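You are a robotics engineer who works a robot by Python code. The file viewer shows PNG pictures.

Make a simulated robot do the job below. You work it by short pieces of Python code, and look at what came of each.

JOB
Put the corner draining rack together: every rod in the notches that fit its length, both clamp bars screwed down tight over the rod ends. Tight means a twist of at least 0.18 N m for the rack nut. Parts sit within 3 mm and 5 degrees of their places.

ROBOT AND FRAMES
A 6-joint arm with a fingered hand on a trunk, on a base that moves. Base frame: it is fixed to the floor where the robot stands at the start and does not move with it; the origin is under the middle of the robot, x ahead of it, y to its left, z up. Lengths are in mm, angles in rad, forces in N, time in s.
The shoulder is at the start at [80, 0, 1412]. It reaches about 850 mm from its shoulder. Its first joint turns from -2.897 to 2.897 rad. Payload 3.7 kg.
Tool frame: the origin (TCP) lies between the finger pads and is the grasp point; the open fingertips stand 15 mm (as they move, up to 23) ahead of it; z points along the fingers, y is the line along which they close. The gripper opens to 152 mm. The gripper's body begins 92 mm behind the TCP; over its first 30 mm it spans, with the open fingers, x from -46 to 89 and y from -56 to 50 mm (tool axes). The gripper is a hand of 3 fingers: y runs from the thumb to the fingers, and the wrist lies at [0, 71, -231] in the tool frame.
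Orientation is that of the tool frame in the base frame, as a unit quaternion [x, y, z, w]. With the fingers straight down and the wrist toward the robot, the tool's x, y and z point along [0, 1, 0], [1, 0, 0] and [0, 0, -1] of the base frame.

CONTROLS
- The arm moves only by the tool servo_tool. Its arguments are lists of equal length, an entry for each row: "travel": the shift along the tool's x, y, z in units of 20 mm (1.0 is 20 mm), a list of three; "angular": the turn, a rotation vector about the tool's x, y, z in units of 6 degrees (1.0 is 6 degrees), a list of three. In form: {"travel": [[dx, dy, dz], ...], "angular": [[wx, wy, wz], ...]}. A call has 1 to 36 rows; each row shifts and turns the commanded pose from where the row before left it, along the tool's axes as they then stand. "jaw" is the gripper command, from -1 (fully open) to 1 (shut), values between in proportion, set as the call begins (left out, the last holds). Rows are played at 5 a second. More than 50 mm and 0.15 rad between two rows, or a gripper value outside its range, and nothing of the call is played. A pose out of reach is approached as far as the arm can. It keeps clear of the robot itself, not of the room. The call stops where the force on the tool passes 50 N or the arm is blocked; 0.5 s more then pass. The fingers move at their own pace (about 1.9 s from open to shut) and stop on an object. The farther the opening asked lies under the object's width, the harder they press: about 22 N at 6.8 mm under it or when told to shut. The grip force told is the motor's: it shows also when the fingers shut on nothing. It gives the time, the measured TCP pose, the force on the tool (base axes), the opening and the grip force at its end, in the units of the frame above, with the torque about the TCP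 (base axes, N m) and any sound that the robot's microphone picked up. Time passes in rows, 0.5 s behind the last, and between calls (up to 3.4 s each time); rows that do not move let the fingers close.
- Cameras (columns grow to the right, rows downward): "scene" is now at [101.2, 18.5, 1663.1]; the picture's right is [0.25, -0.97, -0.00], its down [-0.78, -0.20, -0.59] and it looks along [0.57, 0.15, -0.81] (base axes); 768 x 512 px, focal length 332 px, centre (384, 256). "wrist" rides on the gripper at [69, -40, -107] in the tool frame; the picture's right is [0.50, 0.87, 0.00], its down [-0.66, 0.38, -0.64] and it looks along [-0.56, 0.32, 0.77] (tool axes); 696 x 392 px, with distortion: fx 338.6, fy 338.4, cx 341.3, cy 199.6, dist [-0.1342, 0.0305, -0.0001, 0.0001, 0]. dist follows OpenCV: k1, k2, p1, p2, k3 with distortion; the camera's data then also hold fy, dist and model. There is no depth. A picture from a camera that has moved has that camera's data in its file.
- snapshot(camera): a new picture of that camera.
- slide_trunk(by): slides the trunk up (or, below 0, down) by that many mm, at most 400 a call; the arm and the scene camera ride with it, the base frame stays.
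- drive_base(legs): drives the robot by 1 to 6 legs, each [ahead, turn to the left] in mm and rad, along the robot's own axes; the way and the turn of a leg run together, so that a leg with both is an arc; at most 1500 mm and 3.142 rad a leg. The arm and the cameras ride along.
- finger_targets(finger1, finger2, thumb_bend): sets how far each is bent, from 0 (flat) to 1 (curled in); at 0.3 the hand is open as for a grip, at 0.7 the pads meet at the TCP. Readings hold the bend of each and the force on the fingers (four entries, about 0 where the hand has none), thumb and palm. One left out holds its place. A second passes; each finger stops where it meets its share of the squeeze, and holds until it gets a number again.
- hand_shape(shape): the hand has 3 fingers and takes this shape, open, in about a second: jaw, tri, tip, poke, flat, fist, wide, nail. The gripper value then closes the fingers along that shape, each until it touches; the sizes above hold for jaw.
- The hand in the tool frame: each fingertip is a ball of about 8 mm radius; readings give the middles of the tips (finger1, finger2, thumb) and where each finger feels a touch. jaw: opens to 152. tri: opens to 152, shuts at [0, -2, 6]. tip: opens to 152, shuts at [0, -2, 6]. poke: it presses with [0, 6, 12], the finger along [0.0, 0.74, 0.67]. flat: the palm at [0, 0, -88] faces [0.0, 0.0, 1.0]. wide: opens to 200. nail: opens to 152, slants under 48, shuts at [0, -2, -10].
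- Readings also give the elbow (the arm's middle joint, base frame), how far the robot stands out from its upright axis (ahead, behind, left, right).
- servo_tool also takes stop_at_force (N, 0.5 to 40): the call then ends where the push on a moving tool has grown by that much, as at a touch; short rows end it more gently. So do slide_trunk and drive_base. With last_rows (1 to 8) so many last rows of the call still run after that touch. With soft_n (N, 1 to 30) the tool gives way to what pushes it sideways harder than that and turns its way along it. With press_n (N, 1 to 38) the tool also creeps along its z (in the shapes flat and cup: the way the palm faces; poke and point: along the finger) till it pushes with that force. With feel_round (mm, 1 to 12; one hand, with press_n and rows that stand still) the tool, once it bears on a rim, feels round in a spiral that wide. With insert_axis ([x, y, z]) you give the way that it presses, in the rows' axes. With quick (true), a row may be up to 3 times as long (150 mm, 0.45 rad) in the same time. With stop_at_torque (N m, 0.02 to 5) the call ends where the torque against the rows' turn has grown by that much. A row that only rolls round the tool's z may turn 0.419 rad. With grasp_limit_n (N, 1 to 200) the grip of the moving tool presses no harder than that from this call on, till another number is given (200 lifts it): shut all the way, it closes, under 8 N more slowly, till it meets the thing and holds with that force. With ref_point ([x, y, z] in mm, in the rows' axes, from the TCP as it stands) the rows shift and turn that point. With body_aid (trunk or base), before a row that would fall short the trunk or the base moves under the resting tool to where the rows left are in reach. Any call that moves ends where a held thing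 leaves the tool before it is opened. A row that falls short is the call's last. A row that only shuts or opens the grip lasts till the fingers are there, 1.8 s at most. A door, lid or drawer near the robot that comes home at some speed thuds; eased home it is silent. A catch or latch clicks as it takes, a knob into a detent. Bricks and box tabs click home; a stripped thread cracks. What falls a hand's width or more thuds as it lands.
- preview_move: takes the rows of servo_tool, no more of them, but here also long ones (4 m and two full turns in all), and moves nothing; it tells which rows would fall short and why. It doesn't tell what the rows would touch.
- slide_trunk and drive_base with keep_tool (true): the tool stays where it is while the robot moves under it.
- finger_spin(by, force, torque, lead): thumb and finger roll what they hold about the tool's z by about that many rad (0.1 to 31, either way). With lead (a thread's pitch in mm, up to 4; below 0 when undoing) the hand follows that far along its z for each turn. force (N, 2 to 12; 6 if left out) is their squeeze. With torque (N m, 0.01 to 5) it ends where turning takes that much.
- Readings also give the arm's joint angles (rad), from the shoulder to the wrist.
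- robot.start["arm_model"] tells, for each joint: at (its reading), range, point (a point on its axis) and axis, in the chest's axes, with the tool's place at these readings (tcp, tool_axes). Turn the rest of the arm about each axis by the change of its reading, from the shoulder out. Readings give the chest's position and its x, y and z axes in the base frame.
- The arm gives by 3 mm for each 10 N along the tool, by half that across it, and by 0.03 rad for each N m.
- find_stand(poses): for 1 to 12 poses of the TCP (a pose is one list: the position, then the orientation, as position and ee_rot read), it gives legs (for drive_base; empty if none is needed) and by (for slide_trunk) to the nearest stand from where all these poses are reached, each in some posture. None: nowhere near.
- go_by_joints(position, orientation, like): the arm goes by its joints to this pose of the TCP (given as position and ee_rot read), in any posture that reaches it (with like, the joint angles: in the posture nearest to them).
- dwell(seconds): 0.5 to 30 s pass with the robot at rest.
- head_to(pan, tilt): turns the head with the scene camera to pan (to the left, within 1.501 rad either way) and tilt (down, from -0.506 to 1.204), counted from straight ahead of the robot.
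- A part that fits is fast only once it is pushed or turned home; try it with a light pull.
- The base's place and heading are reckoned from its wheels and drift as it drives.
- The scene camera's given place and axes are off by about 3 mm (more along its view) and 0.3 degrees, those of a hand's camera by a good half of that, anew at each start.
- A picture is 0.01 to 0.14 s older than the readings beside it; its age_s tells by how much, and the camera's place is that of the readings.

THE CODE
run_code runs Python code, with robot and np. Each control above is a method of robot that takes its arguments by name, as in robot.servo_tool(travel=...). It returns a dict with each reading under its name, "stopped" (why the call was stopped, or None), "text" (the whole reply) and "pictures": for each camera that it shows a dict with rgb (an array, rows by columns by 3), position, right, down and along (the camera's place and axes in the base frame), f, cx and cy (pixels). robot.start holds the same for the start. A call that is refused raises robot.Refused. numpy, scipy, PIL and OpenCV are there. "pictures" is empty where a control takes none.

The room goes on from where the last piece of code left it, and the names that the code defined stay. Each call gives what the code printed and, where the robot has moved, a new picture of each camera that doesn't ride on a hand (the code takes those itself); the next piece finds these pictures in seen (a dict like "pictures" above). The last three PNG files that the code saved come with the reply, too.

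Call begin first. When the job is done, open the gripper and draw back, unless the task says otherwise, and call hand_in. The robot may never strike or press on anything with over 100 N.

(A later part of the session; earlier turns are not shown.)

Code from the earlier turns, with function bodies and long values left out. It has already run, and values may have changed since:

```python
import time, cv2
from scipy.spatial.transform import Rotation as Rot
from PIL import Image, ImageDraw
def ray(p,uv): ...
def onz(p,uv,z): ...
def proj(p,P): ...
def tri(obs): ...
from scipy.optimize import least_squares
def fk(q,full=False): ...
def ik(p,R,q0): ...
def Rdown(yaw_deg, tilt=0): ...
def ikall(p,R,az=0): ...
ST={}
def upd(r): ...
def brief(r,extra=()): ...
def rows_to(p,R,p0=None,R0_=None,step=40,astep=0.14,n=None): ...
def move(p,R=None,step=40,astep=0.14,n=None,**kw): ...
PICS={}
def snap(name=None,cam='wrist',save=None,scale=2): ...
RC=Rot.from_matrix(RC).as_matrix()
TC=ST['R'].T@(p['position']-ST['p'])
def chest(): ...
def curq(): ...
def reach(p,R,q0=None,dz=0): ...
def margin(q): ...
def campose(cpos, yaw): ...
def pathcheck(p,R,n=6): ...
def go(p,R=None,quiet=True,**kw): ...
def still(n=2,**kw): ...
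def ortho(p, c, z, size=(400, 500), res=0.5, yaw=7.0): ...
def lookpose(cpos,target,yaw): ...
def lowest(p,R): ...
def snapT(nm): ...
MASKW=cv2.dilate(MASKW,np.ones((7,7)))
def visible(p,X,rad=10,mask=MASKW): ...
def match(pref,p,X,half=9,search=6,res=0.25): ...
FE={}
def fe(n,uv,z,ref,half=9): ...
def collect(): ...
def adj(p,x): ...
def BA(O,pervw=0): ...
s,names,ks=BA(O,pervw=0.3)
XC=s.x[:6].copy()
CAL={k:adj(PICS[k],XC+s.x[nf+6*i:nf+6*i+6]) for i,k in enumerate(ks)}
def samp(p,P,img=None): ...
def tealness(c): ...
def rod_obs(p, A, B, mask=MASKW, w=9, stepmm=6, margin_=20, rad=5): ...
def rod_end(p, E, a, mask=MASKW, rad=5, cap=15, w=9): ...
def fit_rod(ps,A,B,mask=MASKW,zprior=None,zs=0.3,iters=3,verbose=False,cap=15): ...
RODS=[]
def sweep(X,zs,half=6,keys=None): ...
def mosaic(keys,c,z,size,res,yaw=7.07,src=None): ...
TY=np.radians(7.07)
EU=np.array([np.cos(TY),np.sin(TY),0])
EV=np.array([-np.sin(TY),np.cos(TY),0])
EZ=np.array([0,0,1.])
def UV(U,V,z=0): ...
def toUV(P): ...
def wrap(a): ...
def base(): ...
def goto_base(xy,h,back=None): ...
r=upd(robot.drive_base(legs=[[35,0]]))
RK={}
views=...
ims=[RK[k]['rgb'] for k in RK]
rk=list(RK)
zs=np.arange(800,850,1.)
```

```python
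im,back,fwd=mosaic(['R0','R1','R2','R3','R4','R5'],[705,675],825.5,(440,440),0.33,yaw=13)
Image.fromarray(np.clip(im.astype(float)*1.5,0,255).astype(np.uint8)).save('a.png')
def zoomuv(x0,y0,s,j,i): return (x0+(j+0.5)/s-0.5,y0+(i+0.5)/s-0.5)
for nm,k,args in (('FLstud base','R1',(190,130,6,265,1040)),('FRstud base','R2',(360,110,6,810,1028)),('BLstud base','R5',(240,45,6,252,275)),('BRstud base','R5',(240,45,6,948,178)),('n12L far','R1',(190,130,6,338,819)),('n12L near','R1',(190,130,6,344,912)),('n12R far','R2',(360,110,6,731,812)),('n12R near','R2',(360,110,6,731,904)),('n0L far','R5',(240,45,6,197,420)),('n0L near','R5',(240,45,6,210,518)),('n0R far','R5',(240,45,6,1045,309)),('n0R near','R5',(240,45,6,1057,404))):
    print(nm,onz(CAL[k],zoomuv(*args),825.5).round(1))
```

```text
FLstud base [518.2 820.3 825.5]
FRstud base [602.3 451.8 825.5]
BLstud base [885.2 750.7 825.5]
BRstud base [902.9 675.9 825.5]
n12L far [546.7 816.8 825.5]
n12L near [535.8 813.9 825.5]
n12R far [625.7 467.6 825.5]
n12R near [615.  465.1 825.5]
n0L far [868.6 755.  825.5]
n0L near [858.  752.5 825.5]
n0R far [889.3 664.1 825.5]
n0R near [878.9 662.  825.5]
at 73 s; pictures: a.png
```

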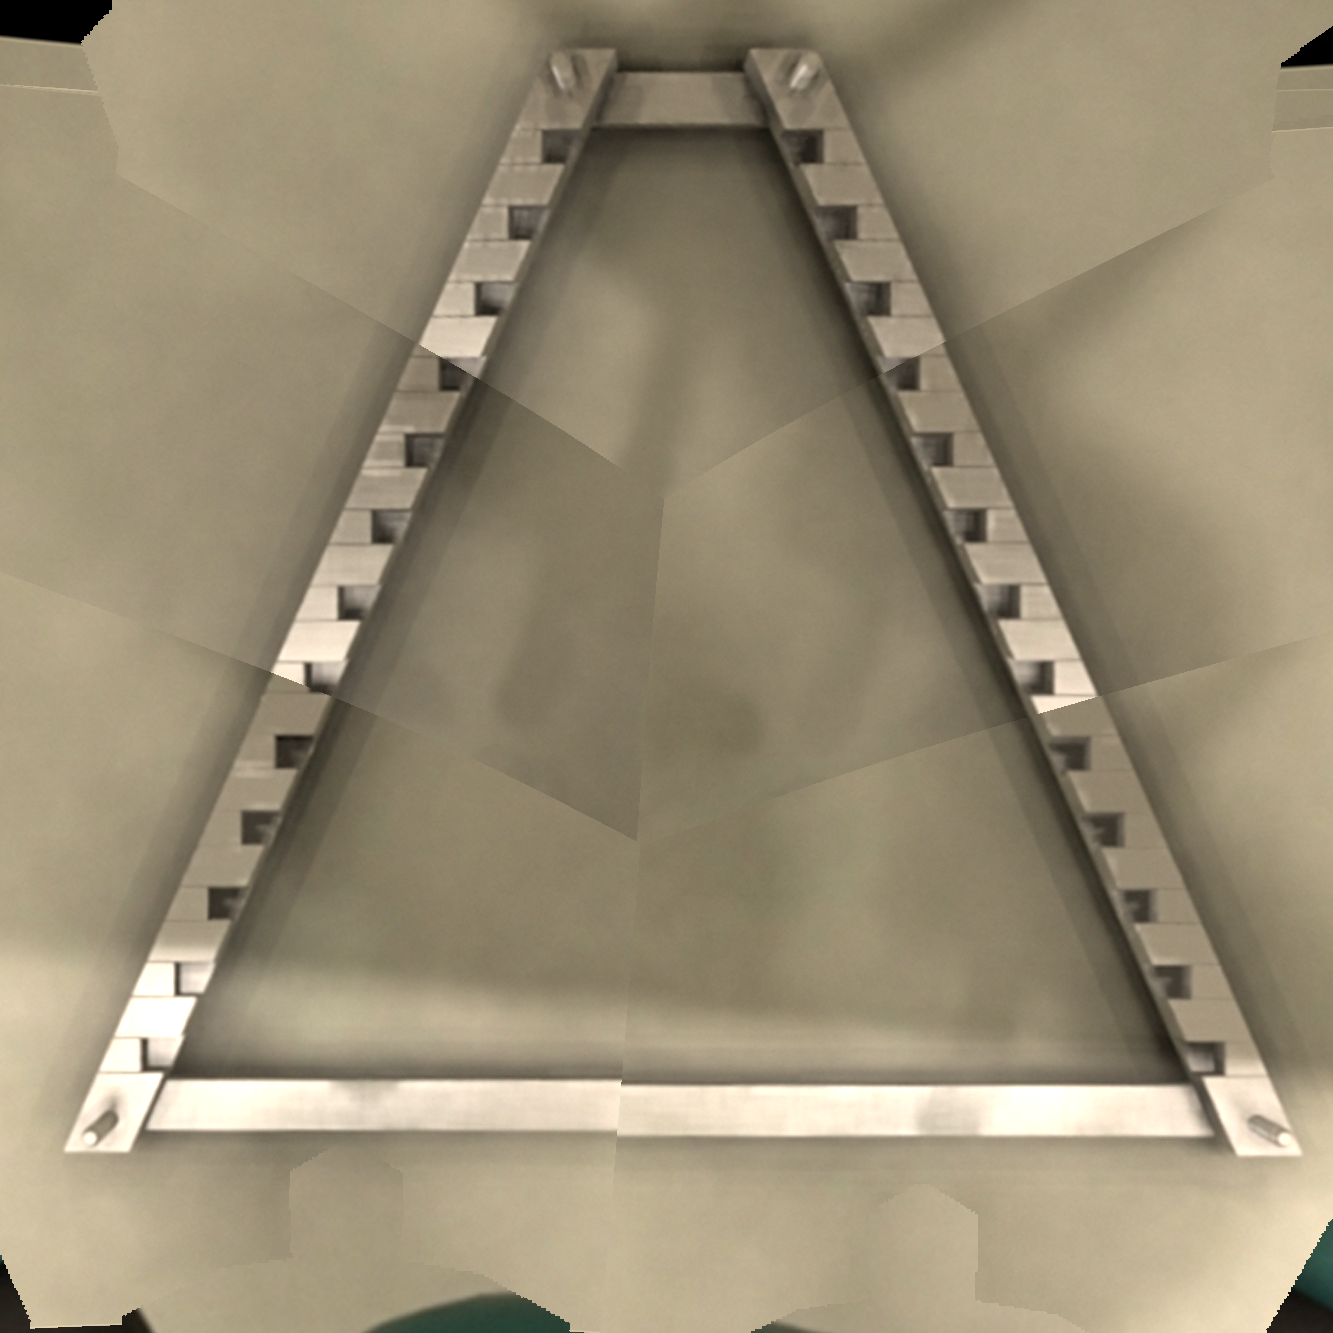

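```python
from scipy.ndimage import gaussian_filter1d
def rkframe(pose):
    x,y,a,z=pose[:4]; ex=np.array([np.cos(a),np.sin(a),0]); ey=np.array([-np.sin(a),np.cos(a),0])
    return np.array([x,y,z]),ex,ey
def rk2w(pose,X,Y,Z=0):
    o,ex,ey=rkframe(pose); return o+np.multiply.outer(X,ex)+np.multiply.outer(Y,ey)+np.multiply.outer(Z,EZ)
def w2rk(pose,P):
    o,ex,ey=rkframe(pose); d=np.array(P)-o; return np.stack([d@ex,d@ey,d[...,2]],-1)
# shape: pitch, h0, dh, w, outer offset
def rk_edges(sh,rows=range(13),outer=True):
    p,h0,dh,w,oo=sh[:5]; E=[]
    for i in rows:
        for s in (1,-1):
            X=-i*p;h=h0+i*dh
            E.append((('e',i,s),np.array([X,s*h]),np.array([0,s*1.]),3.0))
            E.append((('f',i,s),np.array([X+w/2,s*(h-4.5)]),np.array([1.,0]),2.5))
            E.append((('n',i,s),np.array([X-w/2,s*(h-4)]),np.array([-1.,0]),2.0))
    if outer:
        for i in range(13):
            for s in (1,-1):
                t=i+0.5; n=np.array([dh,s*p]); n/=np.linalg.norm(n)
                E.append((('o',i,s),np.array([-t*p,s*(h0+t*dh+oo)]),-n,4.0))
    return E
def gray(p):
    if 'g' not in p: p['g']=np.log(p['rgb'].astype(np.float32).mean(2)+10).astype(np.float32)
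    return p['g']
def edge_meas(p,C,n,half,search,mask,minstep=0.08):
    # n points from dark to bright
    if not visible(p,C,half+2,mask): return None
    t=np.cross(EZ,n); ss=np.arange(-search-1.5,search+1.51,0.15)
    c,_=samp(p,C+ss[None,:,None]*n+np.linspace(-half,half,7)[:,None,None]*t,gray(p))
    c=np.exp(c.mean(0)); pxmm=np.linalg.norm(proj(p,C+n)-proj(p,C))
    g=gaussian_filter1d(c,0.5/pxmm/0.15,order=1); ok=np.abs(ss)<=search
    i=np.argmax(np.where(ok,g,-9))
    if not(ok[i-1] and ok[i+1]) or g[i]<=0: return None
    k=int(1.5/pxmm/0.15)+1; st=np.log(c[min(len(c)-1,i+k)]/c[max(0,i-k)])
    if st<minstep: return None
    off=0.5*(g[i-1]-g[i+1])/(g[i-1]-2*g[i]+g[i+1]-1e-9)
    return proj(p,C+n*(ss[i]+0.15*off)),st
def rk_measure(p,pose,sh,search,mask,rows=range(13),outer=True):
    o,ex,ey=rkframe(pose); M={}
    for key,c,n,half in rk_edges(sh,rows,outer):
        m=edge_meas(p,o+c[0]*ex+c[1]*ey,n[0]*ex+n[1]*ey,half,search,mask)
        if m is not None: M[key]=m
    return M
def rays(p,uvs):
    K=np.array([[p['f'],0,p['cx']],[0,p.get('fy',p['f']),p['cy']],[0,0,1]]); 
    xy=cv2.undistortPointsIter(np.array(uvs,float).reshape(-1,1,2),K,np.array(p.get('dist',np.zeros(5)),float),None,None,(3,30,1e-8)).reshape(-1,2)
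    return np.c_[xy,np.ones(len(xy))]
def rk_res(p,cr,keys,pose,sh):
    D=cr@np.stack([p['right'],p['down'],p['along']]); Q=p['position']+D*((pose[3]-p['position'][2])/D[:,2])[:,None]
    L=w2rk(pose,Q)[:,:2]; E={e[0]:e for e in rk_edges(sh)}
    return np.array([(L[j]-E[k][1])@E[k][2] for j,k in enumerate(keys)])
pose=np.array([873.7,708.4,np.radians(12.8),825.5]); SH=np.array([25.03,46.6,11.04,11.1,11.5])
for it,search in enumerate((3,2,1.5)):
    Ms={k:rk_measure(CAL[k],pose,SH,search,MASKW) for k in rk}
    CR={k:rays(CAL[k],[m[0] for m in Ms[k].values()]) for k in rk}
    def f(x):
        r=[rk_res(adj(PICS[k],XC+x[9+6*i:15+6*i]),CR[k],list(Ms[k]),x[:4],x[4:9])/0.25 for i,k in enumerate(rk)]
        return np.r_[np.concatenate(r),(x[9:].reshape(-1,6)/np.array([.4,.4,.5,.0013,.0013,.001])).ravel()]
    s=least_squares(f,np.r_[pose,SH,np.zeros(6*len(rk))],loss='soft_l1',x_scale='jac'); pose=s.x[:4];SH=s.x[4:9]
    for i,k in enumerate(rk): CAL[k]=adj(PICS[k],XC+s.x[9+6*i:15+6*i])
    print(pose.round(3),SH.round(3),[len(Ms[k]) for k in rk],np.median(np.abs(s.fun))*0.25)
print(s.x[9:].reshape(-1,6).round(4))
RPOSE=pose.copy()
print('wall to wall',(2*(SH[1]+SH[2]*np.arange(13))).round(1))
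print('rods',np.sort([f['L'] for f in RODS]).round(1))
for nm,k,args in (('FLstud base','R1',(190,130,6,265,1040)),('FRstud base','R2',(360,110,6,810,1028)),('BLstud base','R5',(240,45,6,252,275)),('BRstud base','R5',(240,45,6,948,178))):
    print(nm,w2rk(pose,onz(CAL[k],zoomuv(*args),pose[3])).round(1))
print('stud top FL',[w2rk(pose,onz(CAL['R1'],zoomuv(190,130,6,216,1088),pose[3]+h)).round(1) for h in (14,18,22)])
print('stud top FR',[w2rk(pose,onz(CAL['R2'],zoomuv(360,110,6,880,1069),pose[3]+h)).round(1) for h in (14,18,22)])
print('hole dist',np.linalg.norm(FE['h1']['X']-FE['h3']['X']),np.linalg.norm(FE['h2']['X']-FE['h4']['X']))
```

```text
[8.72798e+02 7.09193e+02 2.26000e-01 8.27217e+02] [24.946 45.989 10.983 11.294 11.774] [103, 38, 40, 65, 64, 50] 0.08204369046667198
[8.72794e+02 7.09177e+02 2.26000e-01 8.27200e+02] [24.946 45.979 10.985 11.273 11.781] [103, 38, 39, 65, 66, 50] 0.08030954552482683
[8.72813e+02 7.09172e+02 2.26000e-01 8.27170e+02] [24.949 45.986 10.986 11.275 11.779] [103, 38, 38, 65, 66, 50] 0.08040128827042992
[[ 1.970e-01  5.340e-02 -5.699e-01  3.000e-03 -1.000e-04 -9.000e-04]
 [-1.141e-01  1.552e-01 -8.078e-01  0.000e+00 -5.000e-04 -1.000e-04]
 [-6.492e-01 -4.366e-01  4.062e-01  8.000e-04 -1.800e-03  1.000e-04]
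 [ 5.384e-01 -2.445e-01  4.939e-01  1.000e-04  0.000e+00  6.000e-04]
 [ 3.469e-01  2.494e-01 -1.710e-01  9.000e-04 -5.000e-04  0.000e+00]
 [-4.282e-01  1.343e-01  3.703e-01 -1.000e-04 -9.000e-04  2.000e-04]]
wall to wall [ 92.  113.9 135.9 157.9 179.9 201.8 223.8 245.8 267.8 289.7 311.7 333.7
 355.6]
rods [ 87.5 107.3 131.1 152.2 174.3 195.5 218.4 240.3 260.7 283.6 305.7 342.9
 348.5]
FLstud base [-320.5  187.9    0. ]
FRstud base [-320.2 -188.     0. ]
BLstud base [20.6 38.   0. ]
BRstud base [ 21.1 -38.1   0. ]
stud top FL [array([-321.8,  189.2,   14. ]), array([-320.5,  187.8,   18. ]), array([-319.1,  186.4,   22. ])]
stud top FR [array([-321.6, -190. ,   14. ]), array([-320.5, -188. ,   18. ]), array([-319.4, -186. ,   22. ])]
hole dist 373.8377304636653 373.85547161662606
at 73 s; pictures: none, as the robot has not moved
```

```python
go(UV(720,640,990),Rdown(30))
def jawv(gap): return float(np.clip(1-2*gap/152,-1,1))
def grip(gap,n=1,**kw):
    return still(n,jaw=jawv(gap),**kw)
ims=[];FG={}
for sh in ('tip','nail'):
    upd(robot.hand_shape(shape=sh))
    for g in (60,46,34,24,18,10):
        r=grip(g); r=still(2); FG[sh,g]=(np.array(r['fingertips']),snap()); print(sh,g,r['finger_gap'],r['fingertips'],r['bend'])
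        if g in(46,24,10): ims.append(FG[sh,g][1]['rgb'][40:300,190:500])
Image.fromarray(np.vstack([np.hstack(ims[:3]),np.hstack(ims[3:])])).resize((1860,1040),Image.LANCZOS).save('a.png')
```

```text
tip 60 60.1 [[33.2, 18.7, 5.8], [-32.8, 18.7, 6.3], [0.1, -38.1, 5.5]] [0.54, 0.54, 0.54]
tip 46 46.5 [[26.5, 15.6, 5.8], [-26.7, 15.8, 5.5], [-0.1, -30.7, 6.0]] [0.58, 0.58, 0.58]
tip 34 34.1 [[21.1, 12.2, 5.5], [-21.8, 12.3, 6.5], [0.0, -24.8, 6.5]] [0.62, 0.61, 0.61]
tip 24 24.4 [[17.2, 9.8, 6.2], [-16.7, 10.3, 6.3], [0.5, -20.3, 6.1]] [0.64, 0.64, 0.64]
tip 18 17.0 [[15.2, 8.2, 5.8], [-14.2, 9.1, 6.1], [0.4, -16.7, 6.0]] [0.65, 0.65, 0.65]
tip 10 10.6 [[11.3, 5.6, 5.9], [-11.1, 6.1, 6.8], [-0.1, -13.0, 6.0]] [0.68, 0.68, 0.67]
nail 60 58.5 [[33.2, 18.5, -1.4], [-32.9, 19.8, -3.0], [-0.5, -37.4, -2.6]] [0.56, 0.56, 0.46]
nail 46 47.0 [[26.7, 14.9, -10.7], [-28.2, 16.2, -9.8], [-0.5, -31.4, -10.0]] [0.63, 0.62, 0.49]
nail 34 33.1 [[22.2, 12.2, -10.0], [-21.9, 11.9, -10.8], [0.0, -25.0, -10.1]] [0.66, 0.67, 0.53]
nail 24 23.5 [[17.1, 9.1, -9.9], [-16.6, 10.2, -9.6], [0.0, -19.7, -9.4]] [0.7, 0.7, 0.56]
nail 18 17.3 [[14.9, 8.3, -10.0], [-15.1, 7.8, -10.2], [-0.6, -17.3, -9.6]] [0.71, 0.71, 0.57]
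nail 10 10.1 [[10.8, 6.5, -9.8], [-11.9, 7.1, -9.3], [0.1, -12.9, -10.1]] [0.73, 0.73, 0.6]
at 99 s; pictures: scene, a.png
```

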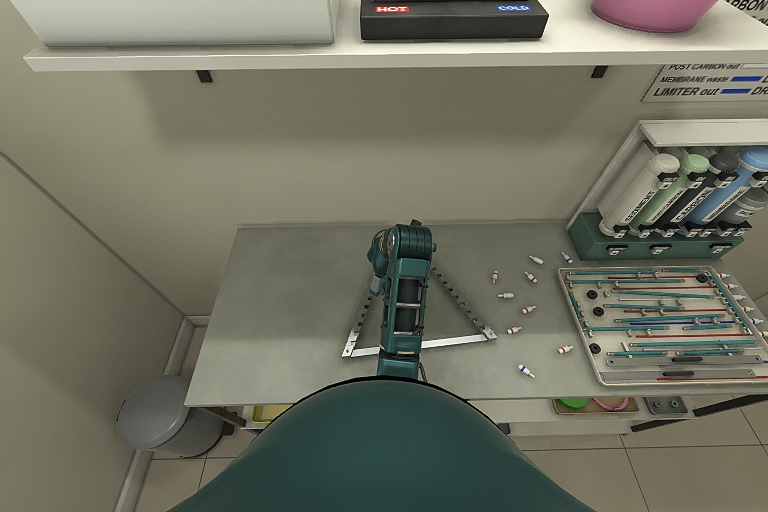

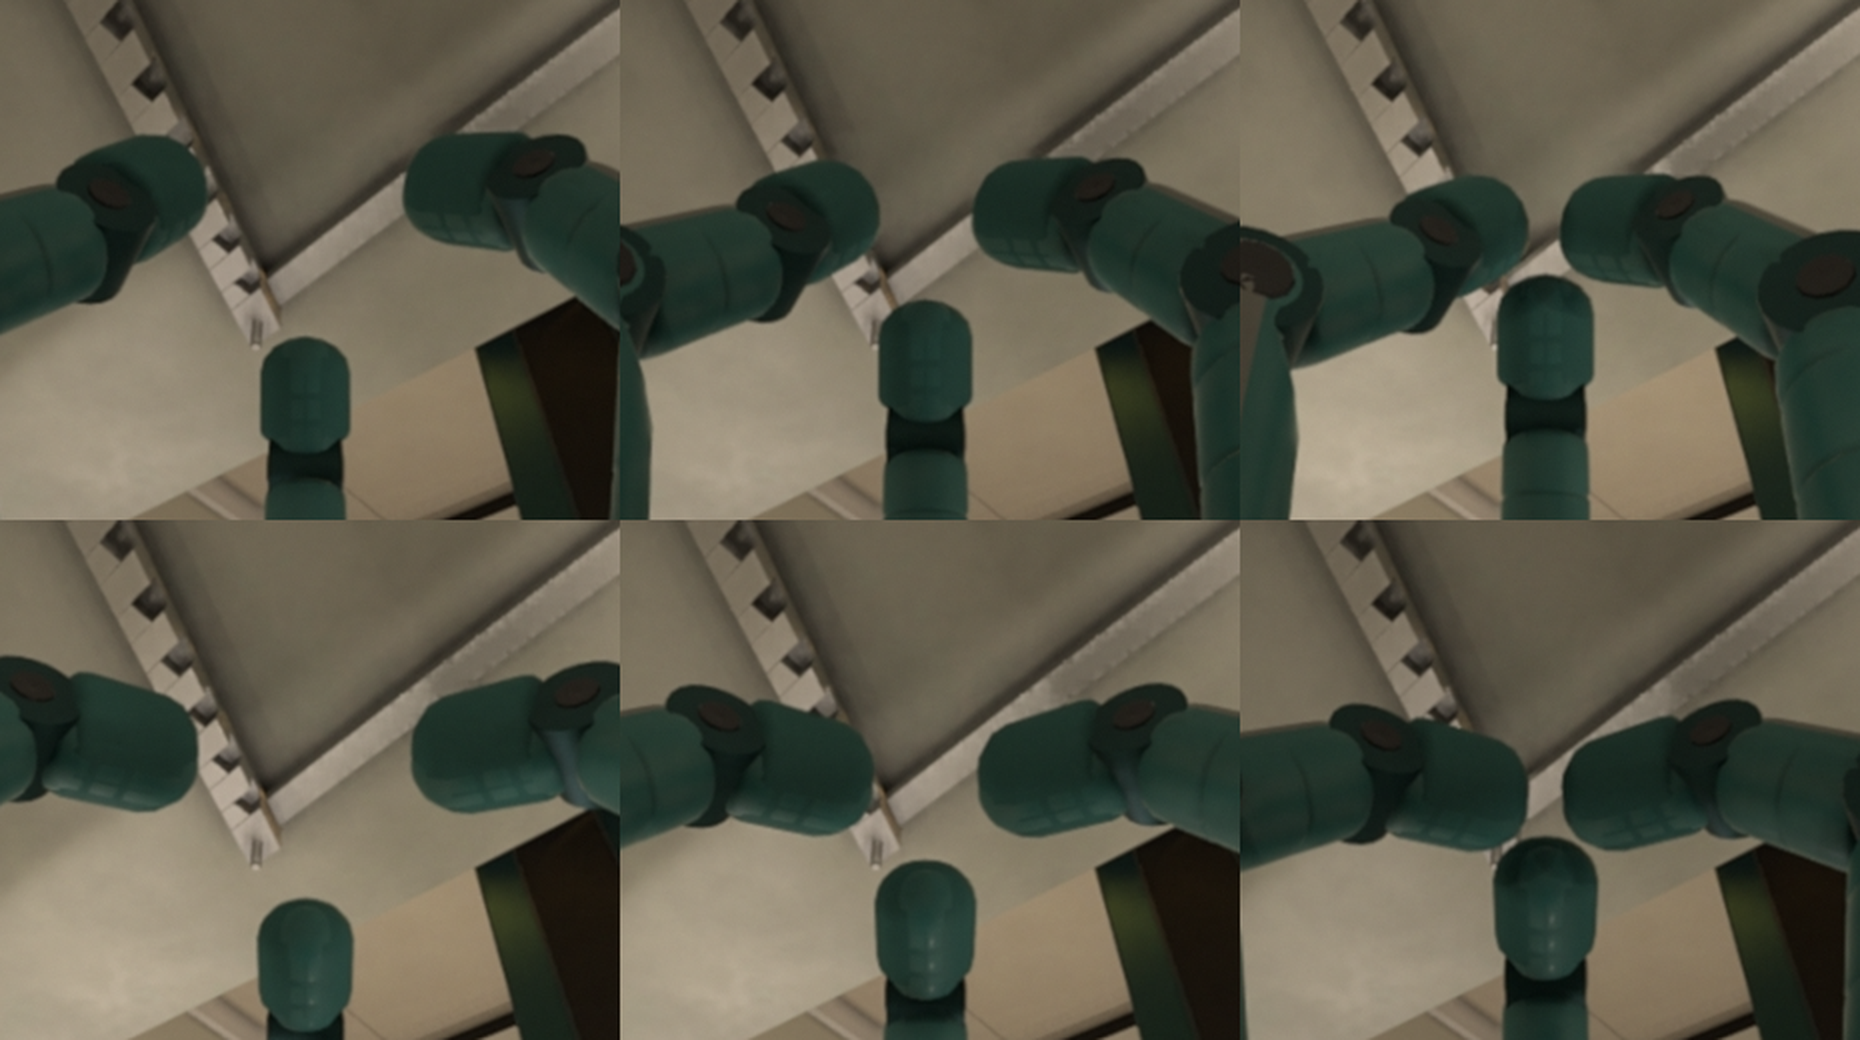

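```python
def toolcam(p):
    q=adj(p,XC); Rw=np.stack([p['right'],p['down'],p['along']],1); Rt=Rw@RC.T; t=p['position']-Rt@TC
    o=dict(q); o['position']=Rt.T@(q['position']-t)
    for k in('right','down','along'): o[k]=Rt.T@q[k]
    return o
def onx(p,uv,x):
    o,d=ray(p,uv); return o+d*(x-o[0])/d[0]
tc=toolcam(FG['tip',24][1]); print(tc['position'])
print('tip24 distal pin',onx(tc,(272.5,147.5),8).round(1),'mid pin',onx(tc,(186,172),9).round(1))
print('tip10 distal pin',onx(tc,(190+(1442-1240)/2,40+229/2),8).round(1),'mid pin',onx(tc,(190+(1256-1240)/2,40+270/2),9).round(1))
print('nail24 distal pin',onx(tc,(190+(717-620)/2,40+(716-520)/2),8).round(1))
ims=[]
for key in (('tip',24),('nail',24)):
    tips,p=FG[key]; tc=toolcam(p); I=Image.fromarray(p['rgb']).resize((1392,784),Image.LANCZOS); d=ImageDraw.Draw(I)
    for t in tips:
        c=proj(tc,t)*2+.5; rr=8*338/np.linalg.norm(t-tc['position'])*2; d.ellipse([c[0]-rr,c[1]-rr,c[0]+rr,c[1]+rr],outline=(255,255,0))
    ims.append(np.array(I))
Image.fromarray(np.vstack(ims)).save('a.png')
```

```text
[  68.91286723  -39.71811358 -106.50853636]
tip24 distal pin [  8.  -30.3 -12. ] mid pin [  9.  -49.3 -40. ]
tip10 distal pin [  8.  -23.7 -11.1] mid pin [  9.  -46.4 -39.3]
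nail24 distal pin [  8.  -41.3 -15.1]
at 99 s; pictures: a.png
```

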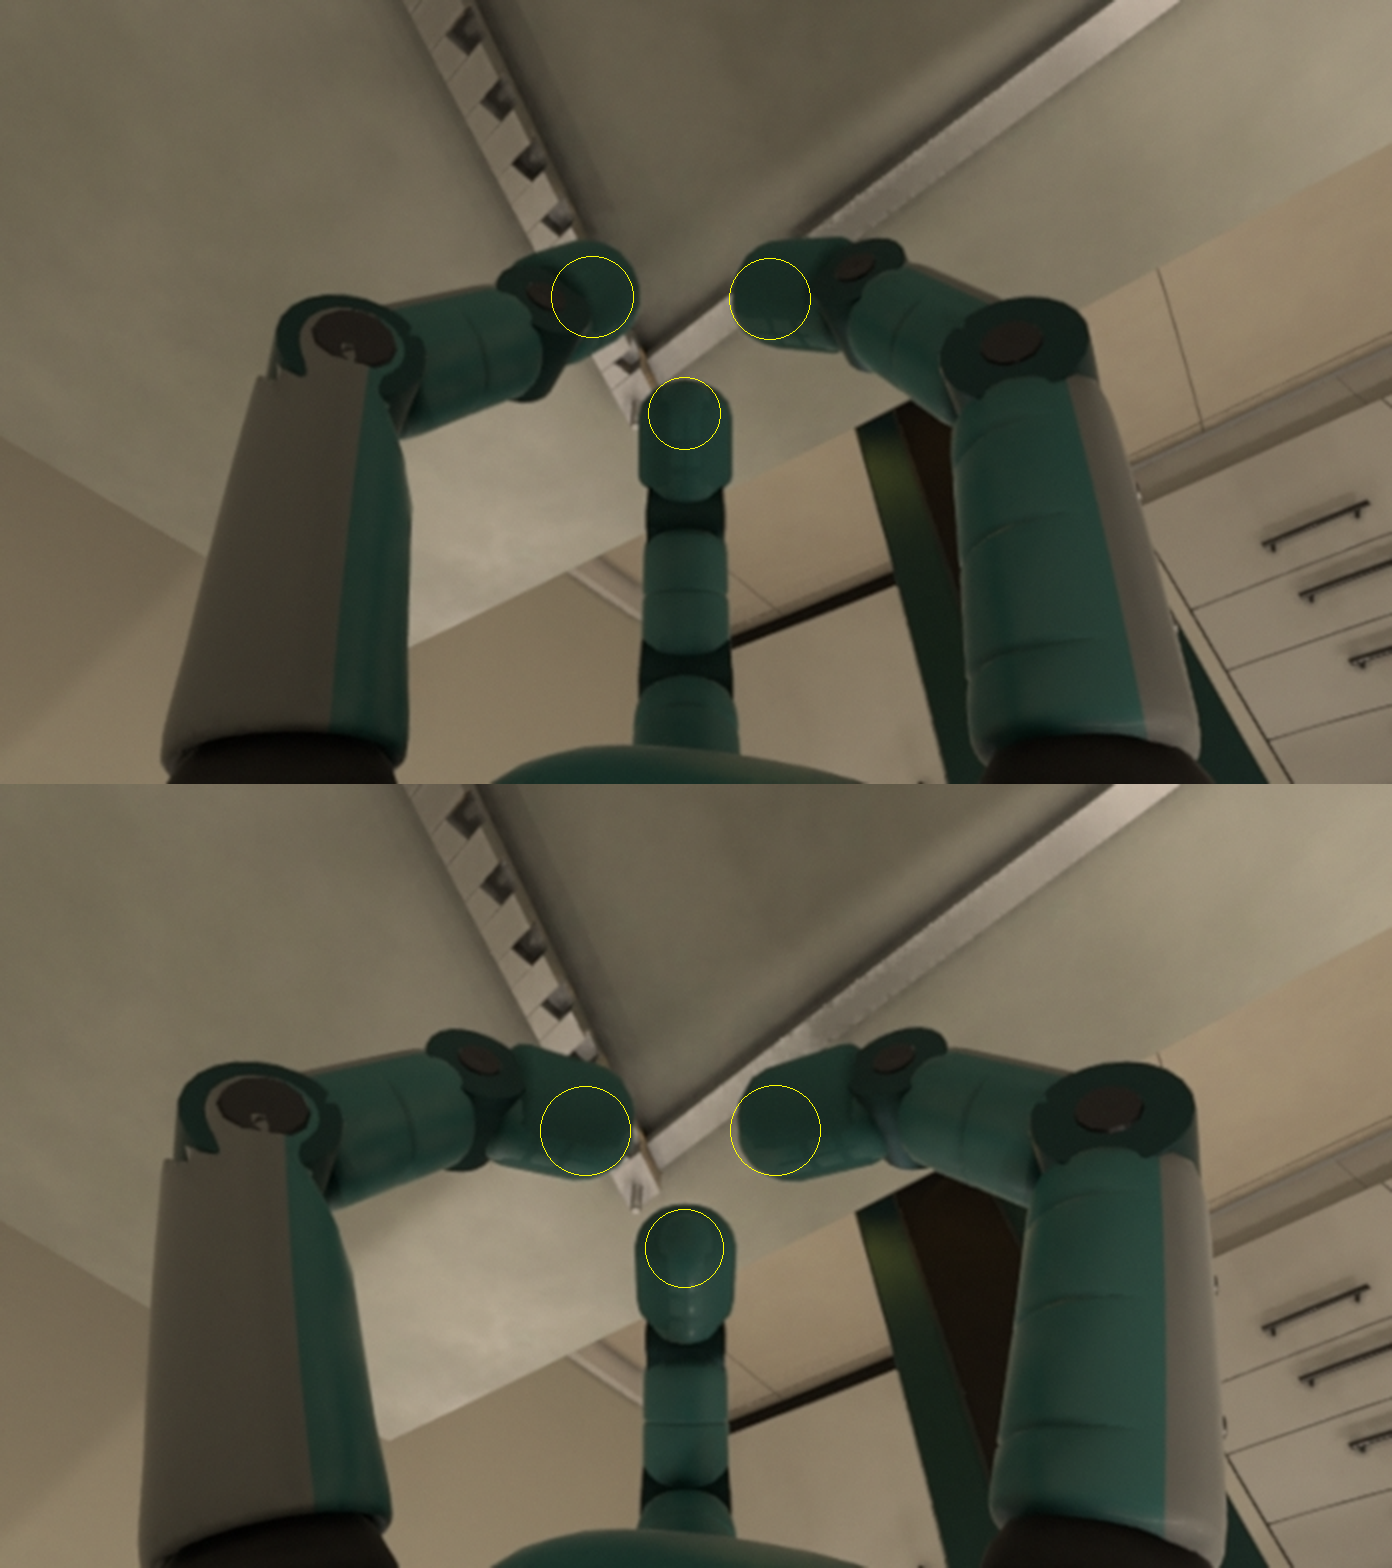

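```python
def m2UV(px,py): return np.array([722.0+(555.5-py)*0.36,-109.7-(px-722)*0.36])
rowU=[843.5,813.5,783.5,753.5,723.5,693.5,663.5]
SAD=[]
for r_,pxs in enumerate([(150,750,893,1308),(150,384,527,1308),(405,1308),(150,809,953,1308),(150,626,769,1308),(150,993,1136,1308),(150,444,587,1308)]):
    for px in pxs: SAD.append((rowU[r_],m2UV(px,0)[1]))
# boxes: Umin,Umax,Vmin,Vmax,top
BOX=[(u-8.5,u+8.5,v-3,v+3,818.7) for u,v in SAD]
for px in (368,1089):
    v=m2UV(px,0)[1]
    BOX+=[(615.5,639.5,v-4,v+4,814),(579.5,603.5,v-4,v+4,814)]
WALLS=[(869,873,-352,126,822),(526,530,-352,126,822),(526,873,121.5,126,822),(526,873,-352,-347.5,822)]
def drawmap(d,fwd,T=lambda P:P,z=None):
    for b in BOX+WALLS:
        d.polygon([fwd(T(UV(u,v,b[4]))) for u,v in ((b[0],b[2]),(b[0],b[3]),(b[1],b[3]),(b[1],b[2]))],outline=(255,0,255))
im,back,fwd=mosaic(['T0','T1','T2','T3','T4'],[730,-20],818,(400,520),0.36)
I=Image.fromarray(im); d=ImageDraw.Draw(I); drawmap(d,fwd); I.save('a.png')
for zc in (1300,1260,1220):
  for tilt in (0,20):
    out=[]
    for x,z in ((400,815),(450,815),(500,900),(500,960),(550,960),(650,815),(680,815),(710,815),(740,815),(770,815),(800,815)):
        q,e=ik(np.array([x,0,z-zc]),Rdown(20,tilt),[0,0.5,0,1.2,0.3,-1.2,2.5]); out.append((x,z,round(margin(q),2) if e<0.5 else 'X'))
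    print(zc,tilt,out)
```

```text
1300 0 [(400, 815, 0.26), (450, 815, 0.25), (500, 900, 0.17), (500, 960, 0.11), (550, 960, 0.14), (650, 815, 0.33), (680, 815, 0.38), (710, 815, 'X'), (740, 815, 'X'), (770, 815, 'X'), (800, 815, 'X')]
1300 20 [(400, 815, 0.39), (450, 815, 0.5), (500, 900, 0.29), (500, 960, 0.18), (550, 960, 0.19), (650, 815, 0.52), (680, 815, 0.57), (710, 815, 0.66), (740, 815, 0.47), (770, 815, 'X'), (800, 815, 'X')]
1260 0 [(400, 815, 0.21), (450, 815, 0.21), (500, 900, 0.13), (500, 960, 0.04), (550, 960, 0.11), (650, 815, 0.28), (680, 815, 0.32), (710, 815, 0.4), (740, 815, 'X'), (770, 815, 'X'), (800, 815, 'X')]
1260 20 [(400, 815, 0.26), (450, 815, 0.38), (500, 900, 0.22), (500, 960, 0.11), (550, 960, 0.13), (650, 815, 0.42), (680, 815, 0.46), (710, 815, 0.51), (740, 815, 0.62), (770, 815, 'X'), (800, 815, 'X')]
1220 0 [(400, 815, 0.17), (450, 815, 0.17), (500, 900, 0.1), (500, 960, 'X'), (550, 960, 0.05), (650, 815, 0.24), (680, 815, 0.27), (710, 815, 0.32), (740, 815, 'X'), (770, 815, 'X'), (800, 815, 'X')]
1220 20 [(400, 815, 0.13), (450, 815, 0.27), (500, 900, 0.14), (500, 960, 0.04), (550, 960, 0.08), (650, 815, 0.35), (680, 815, 0.38), (710, 815, 0.42), (740, 815, 0.48), (770, 815, 0.6), (800, 815, 'X')]
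at 99 s; pictures: a.png
```

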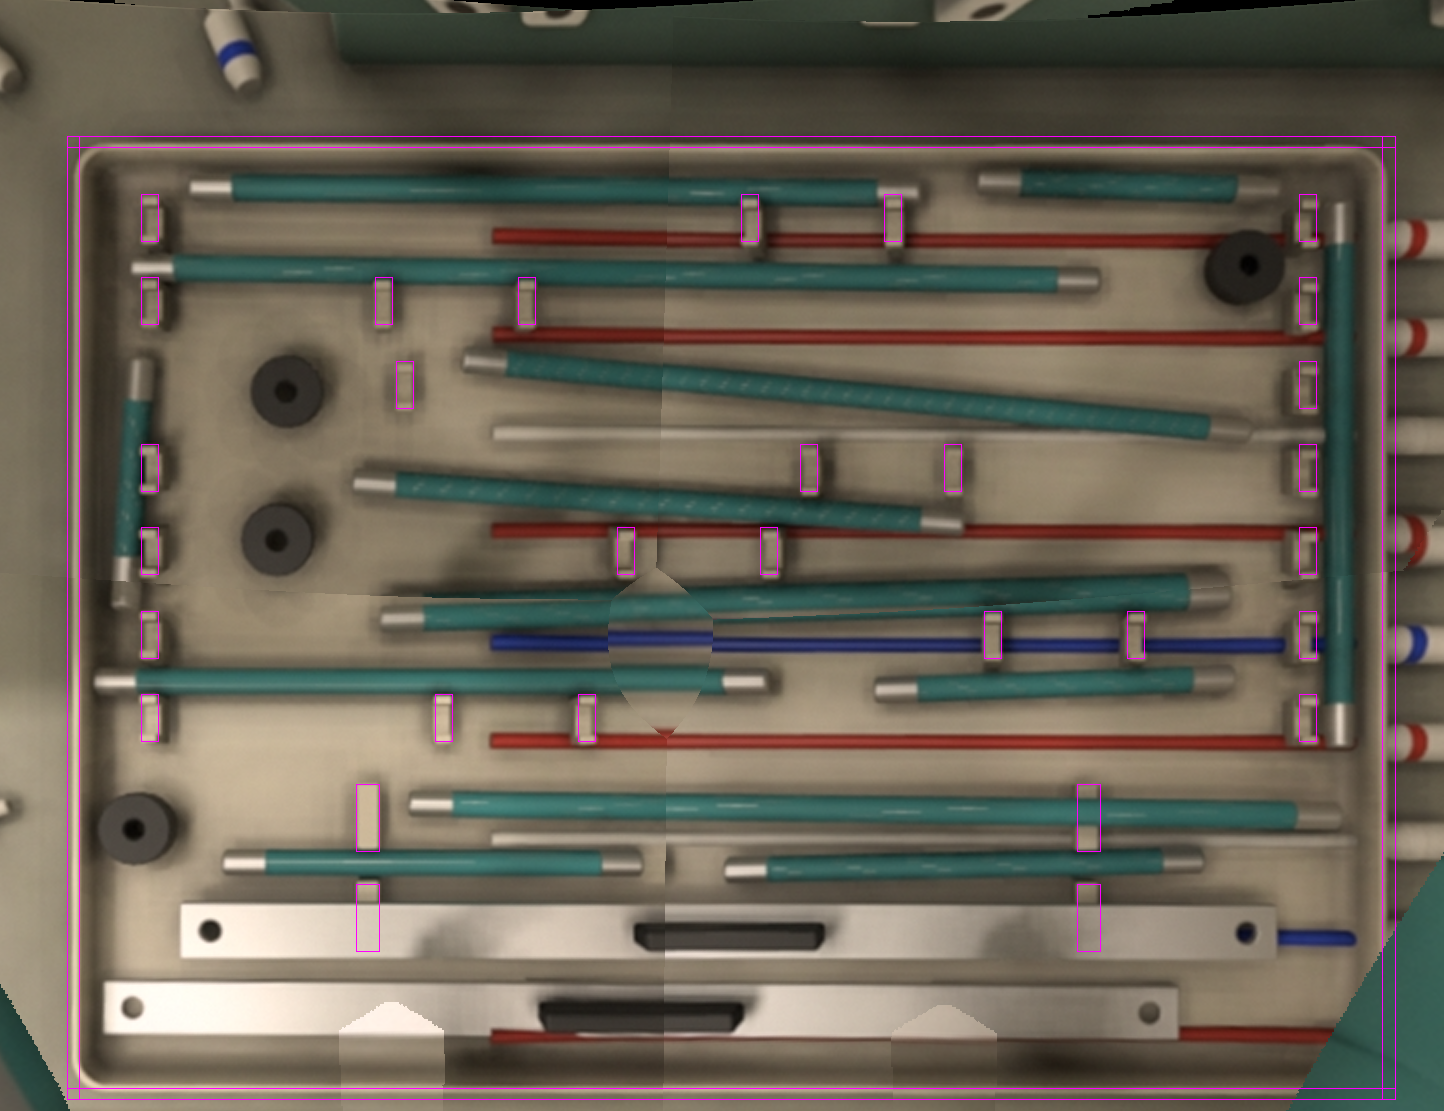

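```python
WALLS=[(865,869,-349,123,822),(529.5,533.5,-349,123,822),(529.5,869,119.5,123,822),(529.5,869,-349,-345,822)]
FLOOR=804.4
ROD={}
for f in RODS:
    A=toUV(f['A']);B=toUV(f['B']); L=f['L']
    if f['nb']==0: B=A+(B-A)/L*327; L=327
    else: A[2]=B[2]=809.5
    i=int(round((L-87.5)/21.8)); ROD[i]=[A,B]
for i in sorted(ROD): print(i,ROD[i][0].round(1),ROD[i][1].round(1))
NUT={n:toUV(FE[n]['X']) for n in ('nA','nB','nC','nD')}
BAR={1:(toUV(FE['h1']['X']),toUV(FE['h3']['X'])),2:(toUV(FE['h2']['X']),toUV(FE['h4']['X']))}
print(NUT,BAR)
def fingerpts(gap):
    r=(gap+16)/2; out=[]
    for dx,dy in ((0.866,0.5),(-0.866,0.5),(0,-1)):
        for rr,z in ((r,6),(r+2.6,1.5),(r+5.2,-3),(r+7.8,-7.5),(r+10.3,-12),(r+15,-19),(r+20,-26)):
            out.append((dx*rr,dy*rr,z))
    return np.array(out)
def segd(P,A,B):
    a=B-A; t=np.clip((P-A)@a/(a@a),0,1); return np.linalg.norm(P-A-t[...,None]*a,axis=-1)
def obst_d(P,skip=None):
    bx=list(BOX+WALLS)+[(890,1050,-450,28,900)]
    for k,(A,B) in BAR.items():
        u=(A[0]+B[0])/2;v=(A[1]+B[1])/2;z=(A[2]+B[2])/2
        bx+=[(u-10,u+10,v-197,v+197,z),(u-4,u+4,v-31,v+31,z+20)]
    b=np.array(bx); Q=P[...,None,:]
    d=np.sqrt(np.maximum(np.maximum(b[:,0]-Q[...,0],Q[...,0]-b[:,1]),0)**2+np.maximum(np.maximum(b[:,2]-Q[...,1],Q[...,1]-b[:,3]),0)**2+np.maximum(Q[...,2]-b[:,4],0)**2).min(-1)
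    for i,(A,B) in ROD.items():
        if i!=skip: d=np.minimum(d,segd(P,A,B)-5)
    for n,X in NUT.items():
        if n!=skip: d=np.minimum(d,np.sqrt(np.maximum(np.linalg.norm(P[...,:2]-X[:2],axis=-1)-13,0)**2+np.maximum(P[...,2]-X[2],0)**2))
    return d
FR=9.0
def rodgrasp(A,B,s,tilt,gap,dy=0,dyaw=0):
    # tool x runs from A to B; returns the TCP and R in the frame of A,B; tips just off the floor
    a=(B-A)/np.linalg.norm(B-A); yaw=np.degrees(np.arctan2(a[1],a[0]))+90
    x=a; y=np.cross([0,0,-1.],x); y/=np.linalg.norm(y); z=np.cross(x,y)
    R=np.stack([x,y,z],1)@Rot.from_rotvec([0,0,np.radians(dyaw)]).as_matrix()@Rot.from_rotvec([np.radians(tilt),0,0]).as_matrix()
    C=(A+B)/2+a*s
    tips=fingerpts(gap)[[0,7,14]]@R.T
    mid=(tips[0]+tips[1])/4+tips[2]/2
    p=C-mid+y*dy; p+=z*(-4.0-(tips@z).max()+(mid@z))
    return p,R
def plan(i,ss=range(-60,61,2),tilts=(0,),gaps=(26,),dys=(-1.5,0,1.5),flip=False,top=3):
    A,B=ROD[i][::-1] if flip else ROD[i]; L=np.linalg.norm(B-A); out=[]
    for s in ss:
      if abs(s)>L/2-22: continue
      for t in tilts:
        for g in gaps:
          for dy in dys:
            p,R=rodgrasp(A,B,s,t,g,dy)
            P0=p+fingerpts(g)@R.T; P1=p+fingerpts(18)@R.T
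            c=min(obst_d(P0,i).min(),obst_d(P1,i).min())-FR; own=(segd(P0,A,B)-5).min()-FR
            out.append((round(min(c,own+1,3)-abs(s)*0.03-abs(t)*0.03,2),s,t,g,dy,round(c,1),round(own,1)))
    out.sort(reverse=True); return out[:top]
for i in sorted(ROD): print(i,[tuple(float(x) for x in o) for o in plan(i,top=2)])
```

```text
0 [793.2 103.  809.5] [705.9 108.9 809.5]
1 [ 859.7 -201.5  809.5] [ 855.  -308.7  809.5]
2 [ 674.8 -164.3  809.5] [ 679.2 -295.3  809.5]
3 [610.5  69.7 809.5] [610.5 -82.5 809.5]
4 [ 607.8 -109.3  809.5] [ 611.  -283.6  809.5]
5 [ 850.1 -335.5  809.5] [ 654.7 -337.7  809.5]
6 [748.1  22.2 809.5] [ 733.2 -195.7  809.5]
7 [678.2 117.3 809.5] [ 678.  -123.   809.5]
8 [857.1  81.7 809.5] [ 855.4 -179.   809.5]
9 [793.7 -18.6 809.5] [ 767.4 -300.9  809.5]
10 [701.1  12.  809.5] [ 709.9 -293.6  809.5]
11 [632.4   1.2 809.4] [ 628.6 -325.5  823. ]
12 [827.9 103.6 809.5] [ 823.  -244.9  809.5]
{'nA': array([781.25992372,  47.2719064 , 818.26947814]), 'nB': array([727.71691683,  50.44431294, 818.26227186]), 'nC': array([623.56448779, 101.90311691, 818.4784137 ]), 'nD': array([ 826.74541618, -298.88824483,  819.21515303])} {1: (array([586.6343551 ,  74.71441009, 817.58943623]), array([ 585.21028125, -299.1189611 ,  816.47979021])), 2: (array([555.56867087, 106.34600908, 807.40730047]), array([ 552.83028404, -267.49924209,  807.02904488]))}
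0 [(-9.0, 0.0, 0.0, 26.0, 1.5, -9.0, 0.8), (-9.0, 0.0, 0.0, 26.0, 0.0, -9.0, 2.2)]
1 [(-9.0, 0.0, 0.0, 26.0, 1.5, -9.0, 0.8), (-9.0, 0.0, 0.0, 26.0, 0.0, -9.0, 2.2)]
2 [(1.8, 0.0, 0.0, 26.0, 1.5, 2.5, 0.8), (1.74, 2.0, 0.0, 26.0, 1.5, 2.5, 0.8)]
3 [(-8.67, 0.0, 0.0, 26.0, -1.5, -8.7, 0.8), (-8.73, 2.0, 0.0, 26.0, -1.5, -8.7, 0.8)]
4 [(-9.87, -28.0, 0.0, 26.0, 1.5, -9.0, 0.8), (-9.89, -26.0, 0.0, 26.0, 1.5, -9.1, 0.8)]
5 [(-8.72, -2.0, 0.0, 26.0, -1.5, -8.7, 0.8), (-9.0, 0.0, 0.0, 26.0, 1.5, -9.0, 0.8)]
6 [(1.69, -10.0, 0.0, 26.0, 0.0, 2.0, 2.2), (1.56, -48.0, 0.0, 26.0, 0.0, 3.5, 2.2)]
7 [(2.04, -32.0, 0.0, 26.0, 0.0, 4.7, 2.2), (1.98, -34.0, 0.0, 26.0, 0.0, 6.3, 2.2)]
8 [(-9.0, 0.0, 0.0, 26.0, 1.5, -9.0, 0.8), (-9.0, 0.0, 0.0, 26.0, 0.0, -9.0, 2.3)]
9 [(2.52, -16.0, 0.0, 26.0, 0.0, 3.7, 2.2), (2.46, -18.0, 0.0, 26.0, 0.0, 3.3, 2.2)]
10 [(0.53, 10.0, 0.0, 26.0, 0.0, 0.8, 2.2), (0.31, 12.0, 0.0, 26.0, 0.0, 0.7, 2.2)]
11 [(-1.17, 0.0, 0.0, 26.0, -1.5, -1.2, 0.8), (-1.2, 2.0, 0.0, 26.0, -1.5, -1.1, 0.8)]
12 [(1.62, 6.0, 0.0, 26.0, 1.5, 2.2, 0.8), (1.56, 8.0, 0.0, 26.0, 1.5, 2.2, 0.8)]
at 99 s; pictures: none, as the robot has not moved
```

```python
TT=np.zeros(4)  # dx,dy,dyaw,dz about the tray centre
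TC0=UV(700,-110,0)
def Rz(a): return Rot.from_rotvec([0,0,a]).as_matrix()
def t2b(Q,T=None):
    T=TT if T is None else T; Q=np.array(Q,float); P=Q[...,:1]*EU+Q[...,1:2]*EV+Q[...,2:3]*EZ
    return (P-TC0)@Rz(T[2]).T+TC0+[T[0],T[1],T[3]]
def b2t(P,T=None):
    T=TT if T is None else T; P=(np.array(P,float)-TC0-[T[0],T[1],T[3]])@Rz(T[2])+TC0
    return np.stack([P@EU,P@EV,P[...,2]],-1)
def Rt2b(R): return Rz(TY+TT[2])@R
def camT(p,T=None):
    # the same camera, stated in the first base frame (where the references live)
    T=TT if T is None else T; q=dict(p); q['position']=(p['position']-TC0-[T[0],T[1],T[3]])@Rz(T[2])+TC0
    for k in('right','down','along'): q[k]=p[k]@Rz(T[2])
    return q
LM=[UV(u,v,816) for u,v in SAD]+[FE[n]['X'] for n in ('r1','r2','r3','w1','b1')]+[UV(786,-27,807),UV(863,117,821),UV(863,-342,821),UV(536,117,821)]
def locate_tray(p,search=8,mask=MASKW,verbose=True):
    global TT
    q=camT(p); src=[];dst=[];res=0.4
    for X in LM:
        if not visible(q,X,14,mask): continue
        c=[k for k in ks if visible(CAL[k],X,14)]
        if not c: continue
        dq=(X-q['position'])/np.linalg.norm(X-q['position'])
        k=max(c,key=lambda k:dq@(X-CAL[k]['position'])/np.linalg.norm(X-CAL[k]['position']))
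        a=ortho(CAL[k],X,X[2],(24,20),res)[0]; b,back,_=ortho(q,X,X[2],(24+2*search,20+2*search),res)
        af=a.astype(np.float32); m=(tealness(af)<0.03).astype(np.uint8); m=cv2.erode(m,np.ones((5,5))).astype(np.float32)
        mm=cv2.matchTemplate(b.astype(np.float32),af,cv2.TM_CCOEFF_NORMED,mask=np.dstack([m]*3)); mm=np.nan_to_num(mm,nan=0,posinf=0,neginf=0)
        _,sc,_,(j,i)=cv2.minMaxLoc(mm)
        if sc<0.6 or not(0<i<mm.shape[0]-1 and 0<j<mm.shape[1]-1): continue
        dj=0.5*(mm[i,j-1]-mm[i,j+1])/(mm[i,j-1]-2*mm[i,j]+mm[i,j+1]); di=0.5*(mm[i-1,j]-mm[i+1,j])/(mm[i-1,j]-2*mm[i,j]+mm[i+1,j])
        Y=back(j+dj+a.shape[1]/2,i+di+a.shape[0]/2); src.append(toUV(X)); dst.append(proj(q,Y))
    src=np.array(src);dst=np.array(dst)
    Yb=np.array([onz(p,uv,s_[2]+TT[3]) for uv,s_ in zip(dst,src)]); d=(Yb-t2b(src))[:,:2]
    j=np.argmax([(np.linalg.norm(d-x,axis=1)<3).sum() for x in d]); ok=np.linalg.norm(d-d[j],axis=1)<5
    T0_=TT+[d[j,0],d[j,1],0,0]
    s=least_squares(lambda T:np.r_[((proj(p,t2b(src[ok],T))-dst[ok])/0.5).ravel(),T[3]/1.0],T0_,loss='soft_l1',x_scale=[1,1,.005,1])
    TT=s.x
    if verbose: print('tray',ok.sum(),'/',len(ok),TT.round(4),'res px',(np.median(np.abs(s.fun))*0.5).round(2))
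    return ok.sum()
def csnap(nm=None):
    still(); p=snap(); q=adj(p,XC); q['raw']=p; q['tp']=ST['p'].copy(); q['tR']=ST['R'].copy(); q['tips']=np.array(ST['r']['fingertips']); 
    if nm: PICS[nm]=q
    return q
def carry(z=930,rad=520,yaw=20,tilt=10,az=0,**kw):
    b=base(); a=b[2]+np.radians(az)
    return go([b[0]+rad*np.cos(a),b[1]+rad*np.sin(a),z],Rdown(np.degrees(a)+yaw,tilt),**kw)
def trunk_to(zc,keep=True):
    by=zc-ST['r']['chest position'][2]
    if abs(by)>5:
        r=upd(robot.slide_trunk(by=float(by),keep_tool=keep)); print('trunk',r['stopped'],r['chest position'],r['position'])
upd(robot.hand_shape(shape='wide'))
carry(); trunk_to(1290)
t=time.time()
goto_base(UV(205,130),TY-0.35,back=False); print(time.time()-t, ST['p'])
p,R=campose(UV(760,-80,1070),7); print(pathcheck(p,R))
```

```text
trunk None [134.9, 687.3, 1290.0] [652.0, 740.7, 929.0]
base [[0.0, -1.57], [537.49, 0.0], [0.0, 1.25]] stopped in leg 1: the robot was blocked (the scanner: something stands in the base's way); the commanded pose is now the measured one [135.3  685.7   -1.03] [219. 664.   0.]
3.52943754196167 [403.5 241.6 928.2]
(np.float64(157.77504383018558), 0.2008446864787584, array([-0.08104458,  1.1818965 ,  0.        ,  0.23575796,  1.12908579,
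       -1.15837918,  0.61272554]))
at 111 s; pictures: scene
```

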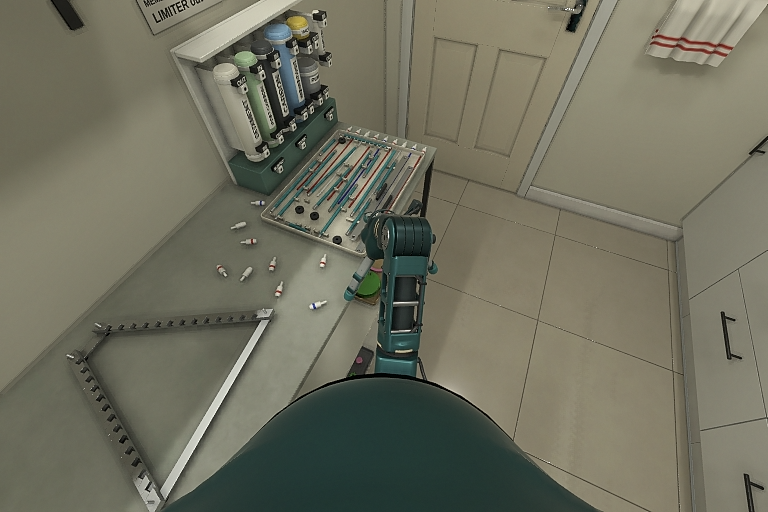

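```python
def drive(legs):
    r=upd(robot.drive_base(legs=[[float(a),float(b)] for a,b in legs]))
    if r['stopped']: print('!! drive',r['stopped'])
    return r
DRIFT=np.zeros(2)   # where the table's frame lies now, in U,V
def baseUV(): return toUV([*base()[:2],0])[:2]-DRIFT
def stand(U,V,hd,lane=170):
    # hd: heading against the table's normal, rad
    b=baseUV()
    if abs(b[1]-V)>25:
        h=wrap(base()[2]-TY)
        if b[0]>lane+8:
            if abs(h)>0.7: drive([[0,-h]]); h=wrap(base()[2]-TY)
            drive([[-(b[0]-lane)/np.cos(h),0]])
        b=baseUV(); tgt=np.array([min(U,lane),V-max(0,U-lane)*np.tan(hd)]); d=tgt-b; a=np.arctan2(d[1],d[0])
        drive([[0,wrap(a+TY-base()[2])]])
        e=wrap(a+TY-base()[2])
        if abs(e)>0.012: drive([[0,e]])
        drive([[np.linalg.norm(d),0]])
    drive([[0,wrap(hd+TY-base()[2])]])
    b=baseUV(); h=wrap(base()[2]-TY)
    if abs(U-b[0])>4: drive([[(U-b[0])/np.cos(h),0]])
    print('stand',baseUV().round(),round(wrap(base()[2]-TY),3))
stand(205,130,-0.3)
p,R=campose(UV(760,-80,1070),7); print(pathcheck(p,R))
```

```text
stand [206. 135.] -0.271
(np.float64(7.0012447397858305e-12), 0.35885805651789626, array([ 0.41488657,  0.38140227,  0.        ,  1.73142615,  1.11815393,
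       -1.57787729,  1.51243373]))
at 128 s; pictures: scene
```

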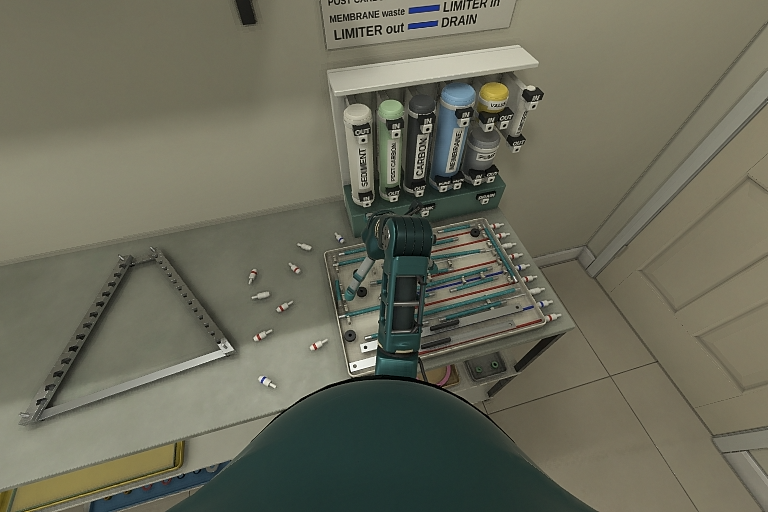

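```python
p,R=campose(UV(760,-80,1070),7); go(p,R); c1=csnap()
locate_tray(c1,25); locate_tray(c1,5)
def overlay(p,fn='a.png',scale=2,rods=True,extra=None,crop=None):
    I=Image.fromarray(p['rgb']).resize((696*scale,392*scale),Image.LANCZOS); d=ImageDraw.Draw(I)
    f=lambda P:tuple(((proj(p,P)+0.5)*scale-0.5).tolist())
    ok=lambda P:(P-p['position'])@p['along']>0.6*np.linalg.norm(P-p['position'])
    if rods:
        for b in BOX:
            Q=[t2b([u,v,b[4]]) for u,v in ((b[0],b[2]),(b[0],b[3]),(b[1],b[3]),(b[1],b[2]))]
            if ok(Q[0]): d.polygon([f(q) for q in Q],outline=(255,0,255))
        for i,(A,B) in ROD.items():
            Q=[t2b(A+(B-A)*t) for t in np.linspace(0,1,20)]; Q=[f(q) for q in Q if ok(q)]
            if len(Q)>1: d.line(Q,fill=(255,255,0))
    for Q in (extra or []):
        Q=[f(q) for q in Q if ok(q)]
        if len(Q)>1: d.line(Q,fill=(255,60,0))
    if crop: I=I.crop([c*scale for c in crop])
    I.save(fn)
overlay(c1)
print(fit_rod([c1],t2b(ROD[12][0]),t2b(ROD[12][1]),zprior=809.5+TT[3])); print(t2b(ROD[12][0]),t2b(ROD[12][1]))
```

```text
tray 21 / 21 [-1.71932e+01 -7.34100e-01  6.00000e-04  7.11800e-01] res px 0.16
tray 20 / 20 [-1.72224e+01 -6.71200e-01  4.00000e-04  6.13800e-01] res px 0.16
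{'A': array([791.45835834, 204.18937347, 810.11393163]), 'B': array([ 830.25813055, -143.04975009,  810.11386731]), 'L': np.float64(349.4001019658091), 'n': 52, 'rms': 0.04269431286102687, 'w': 9.261571176350083, 'na': 1, 'nb': 1, 'sa': np.float64(0.0), 'sb': np.float64(0.0)}
[791.58076272 204.06974514 810.11376379] [ 829.71680135 -142.305894    810.11376379]
at 130 s; pictures: scene, a.png
```

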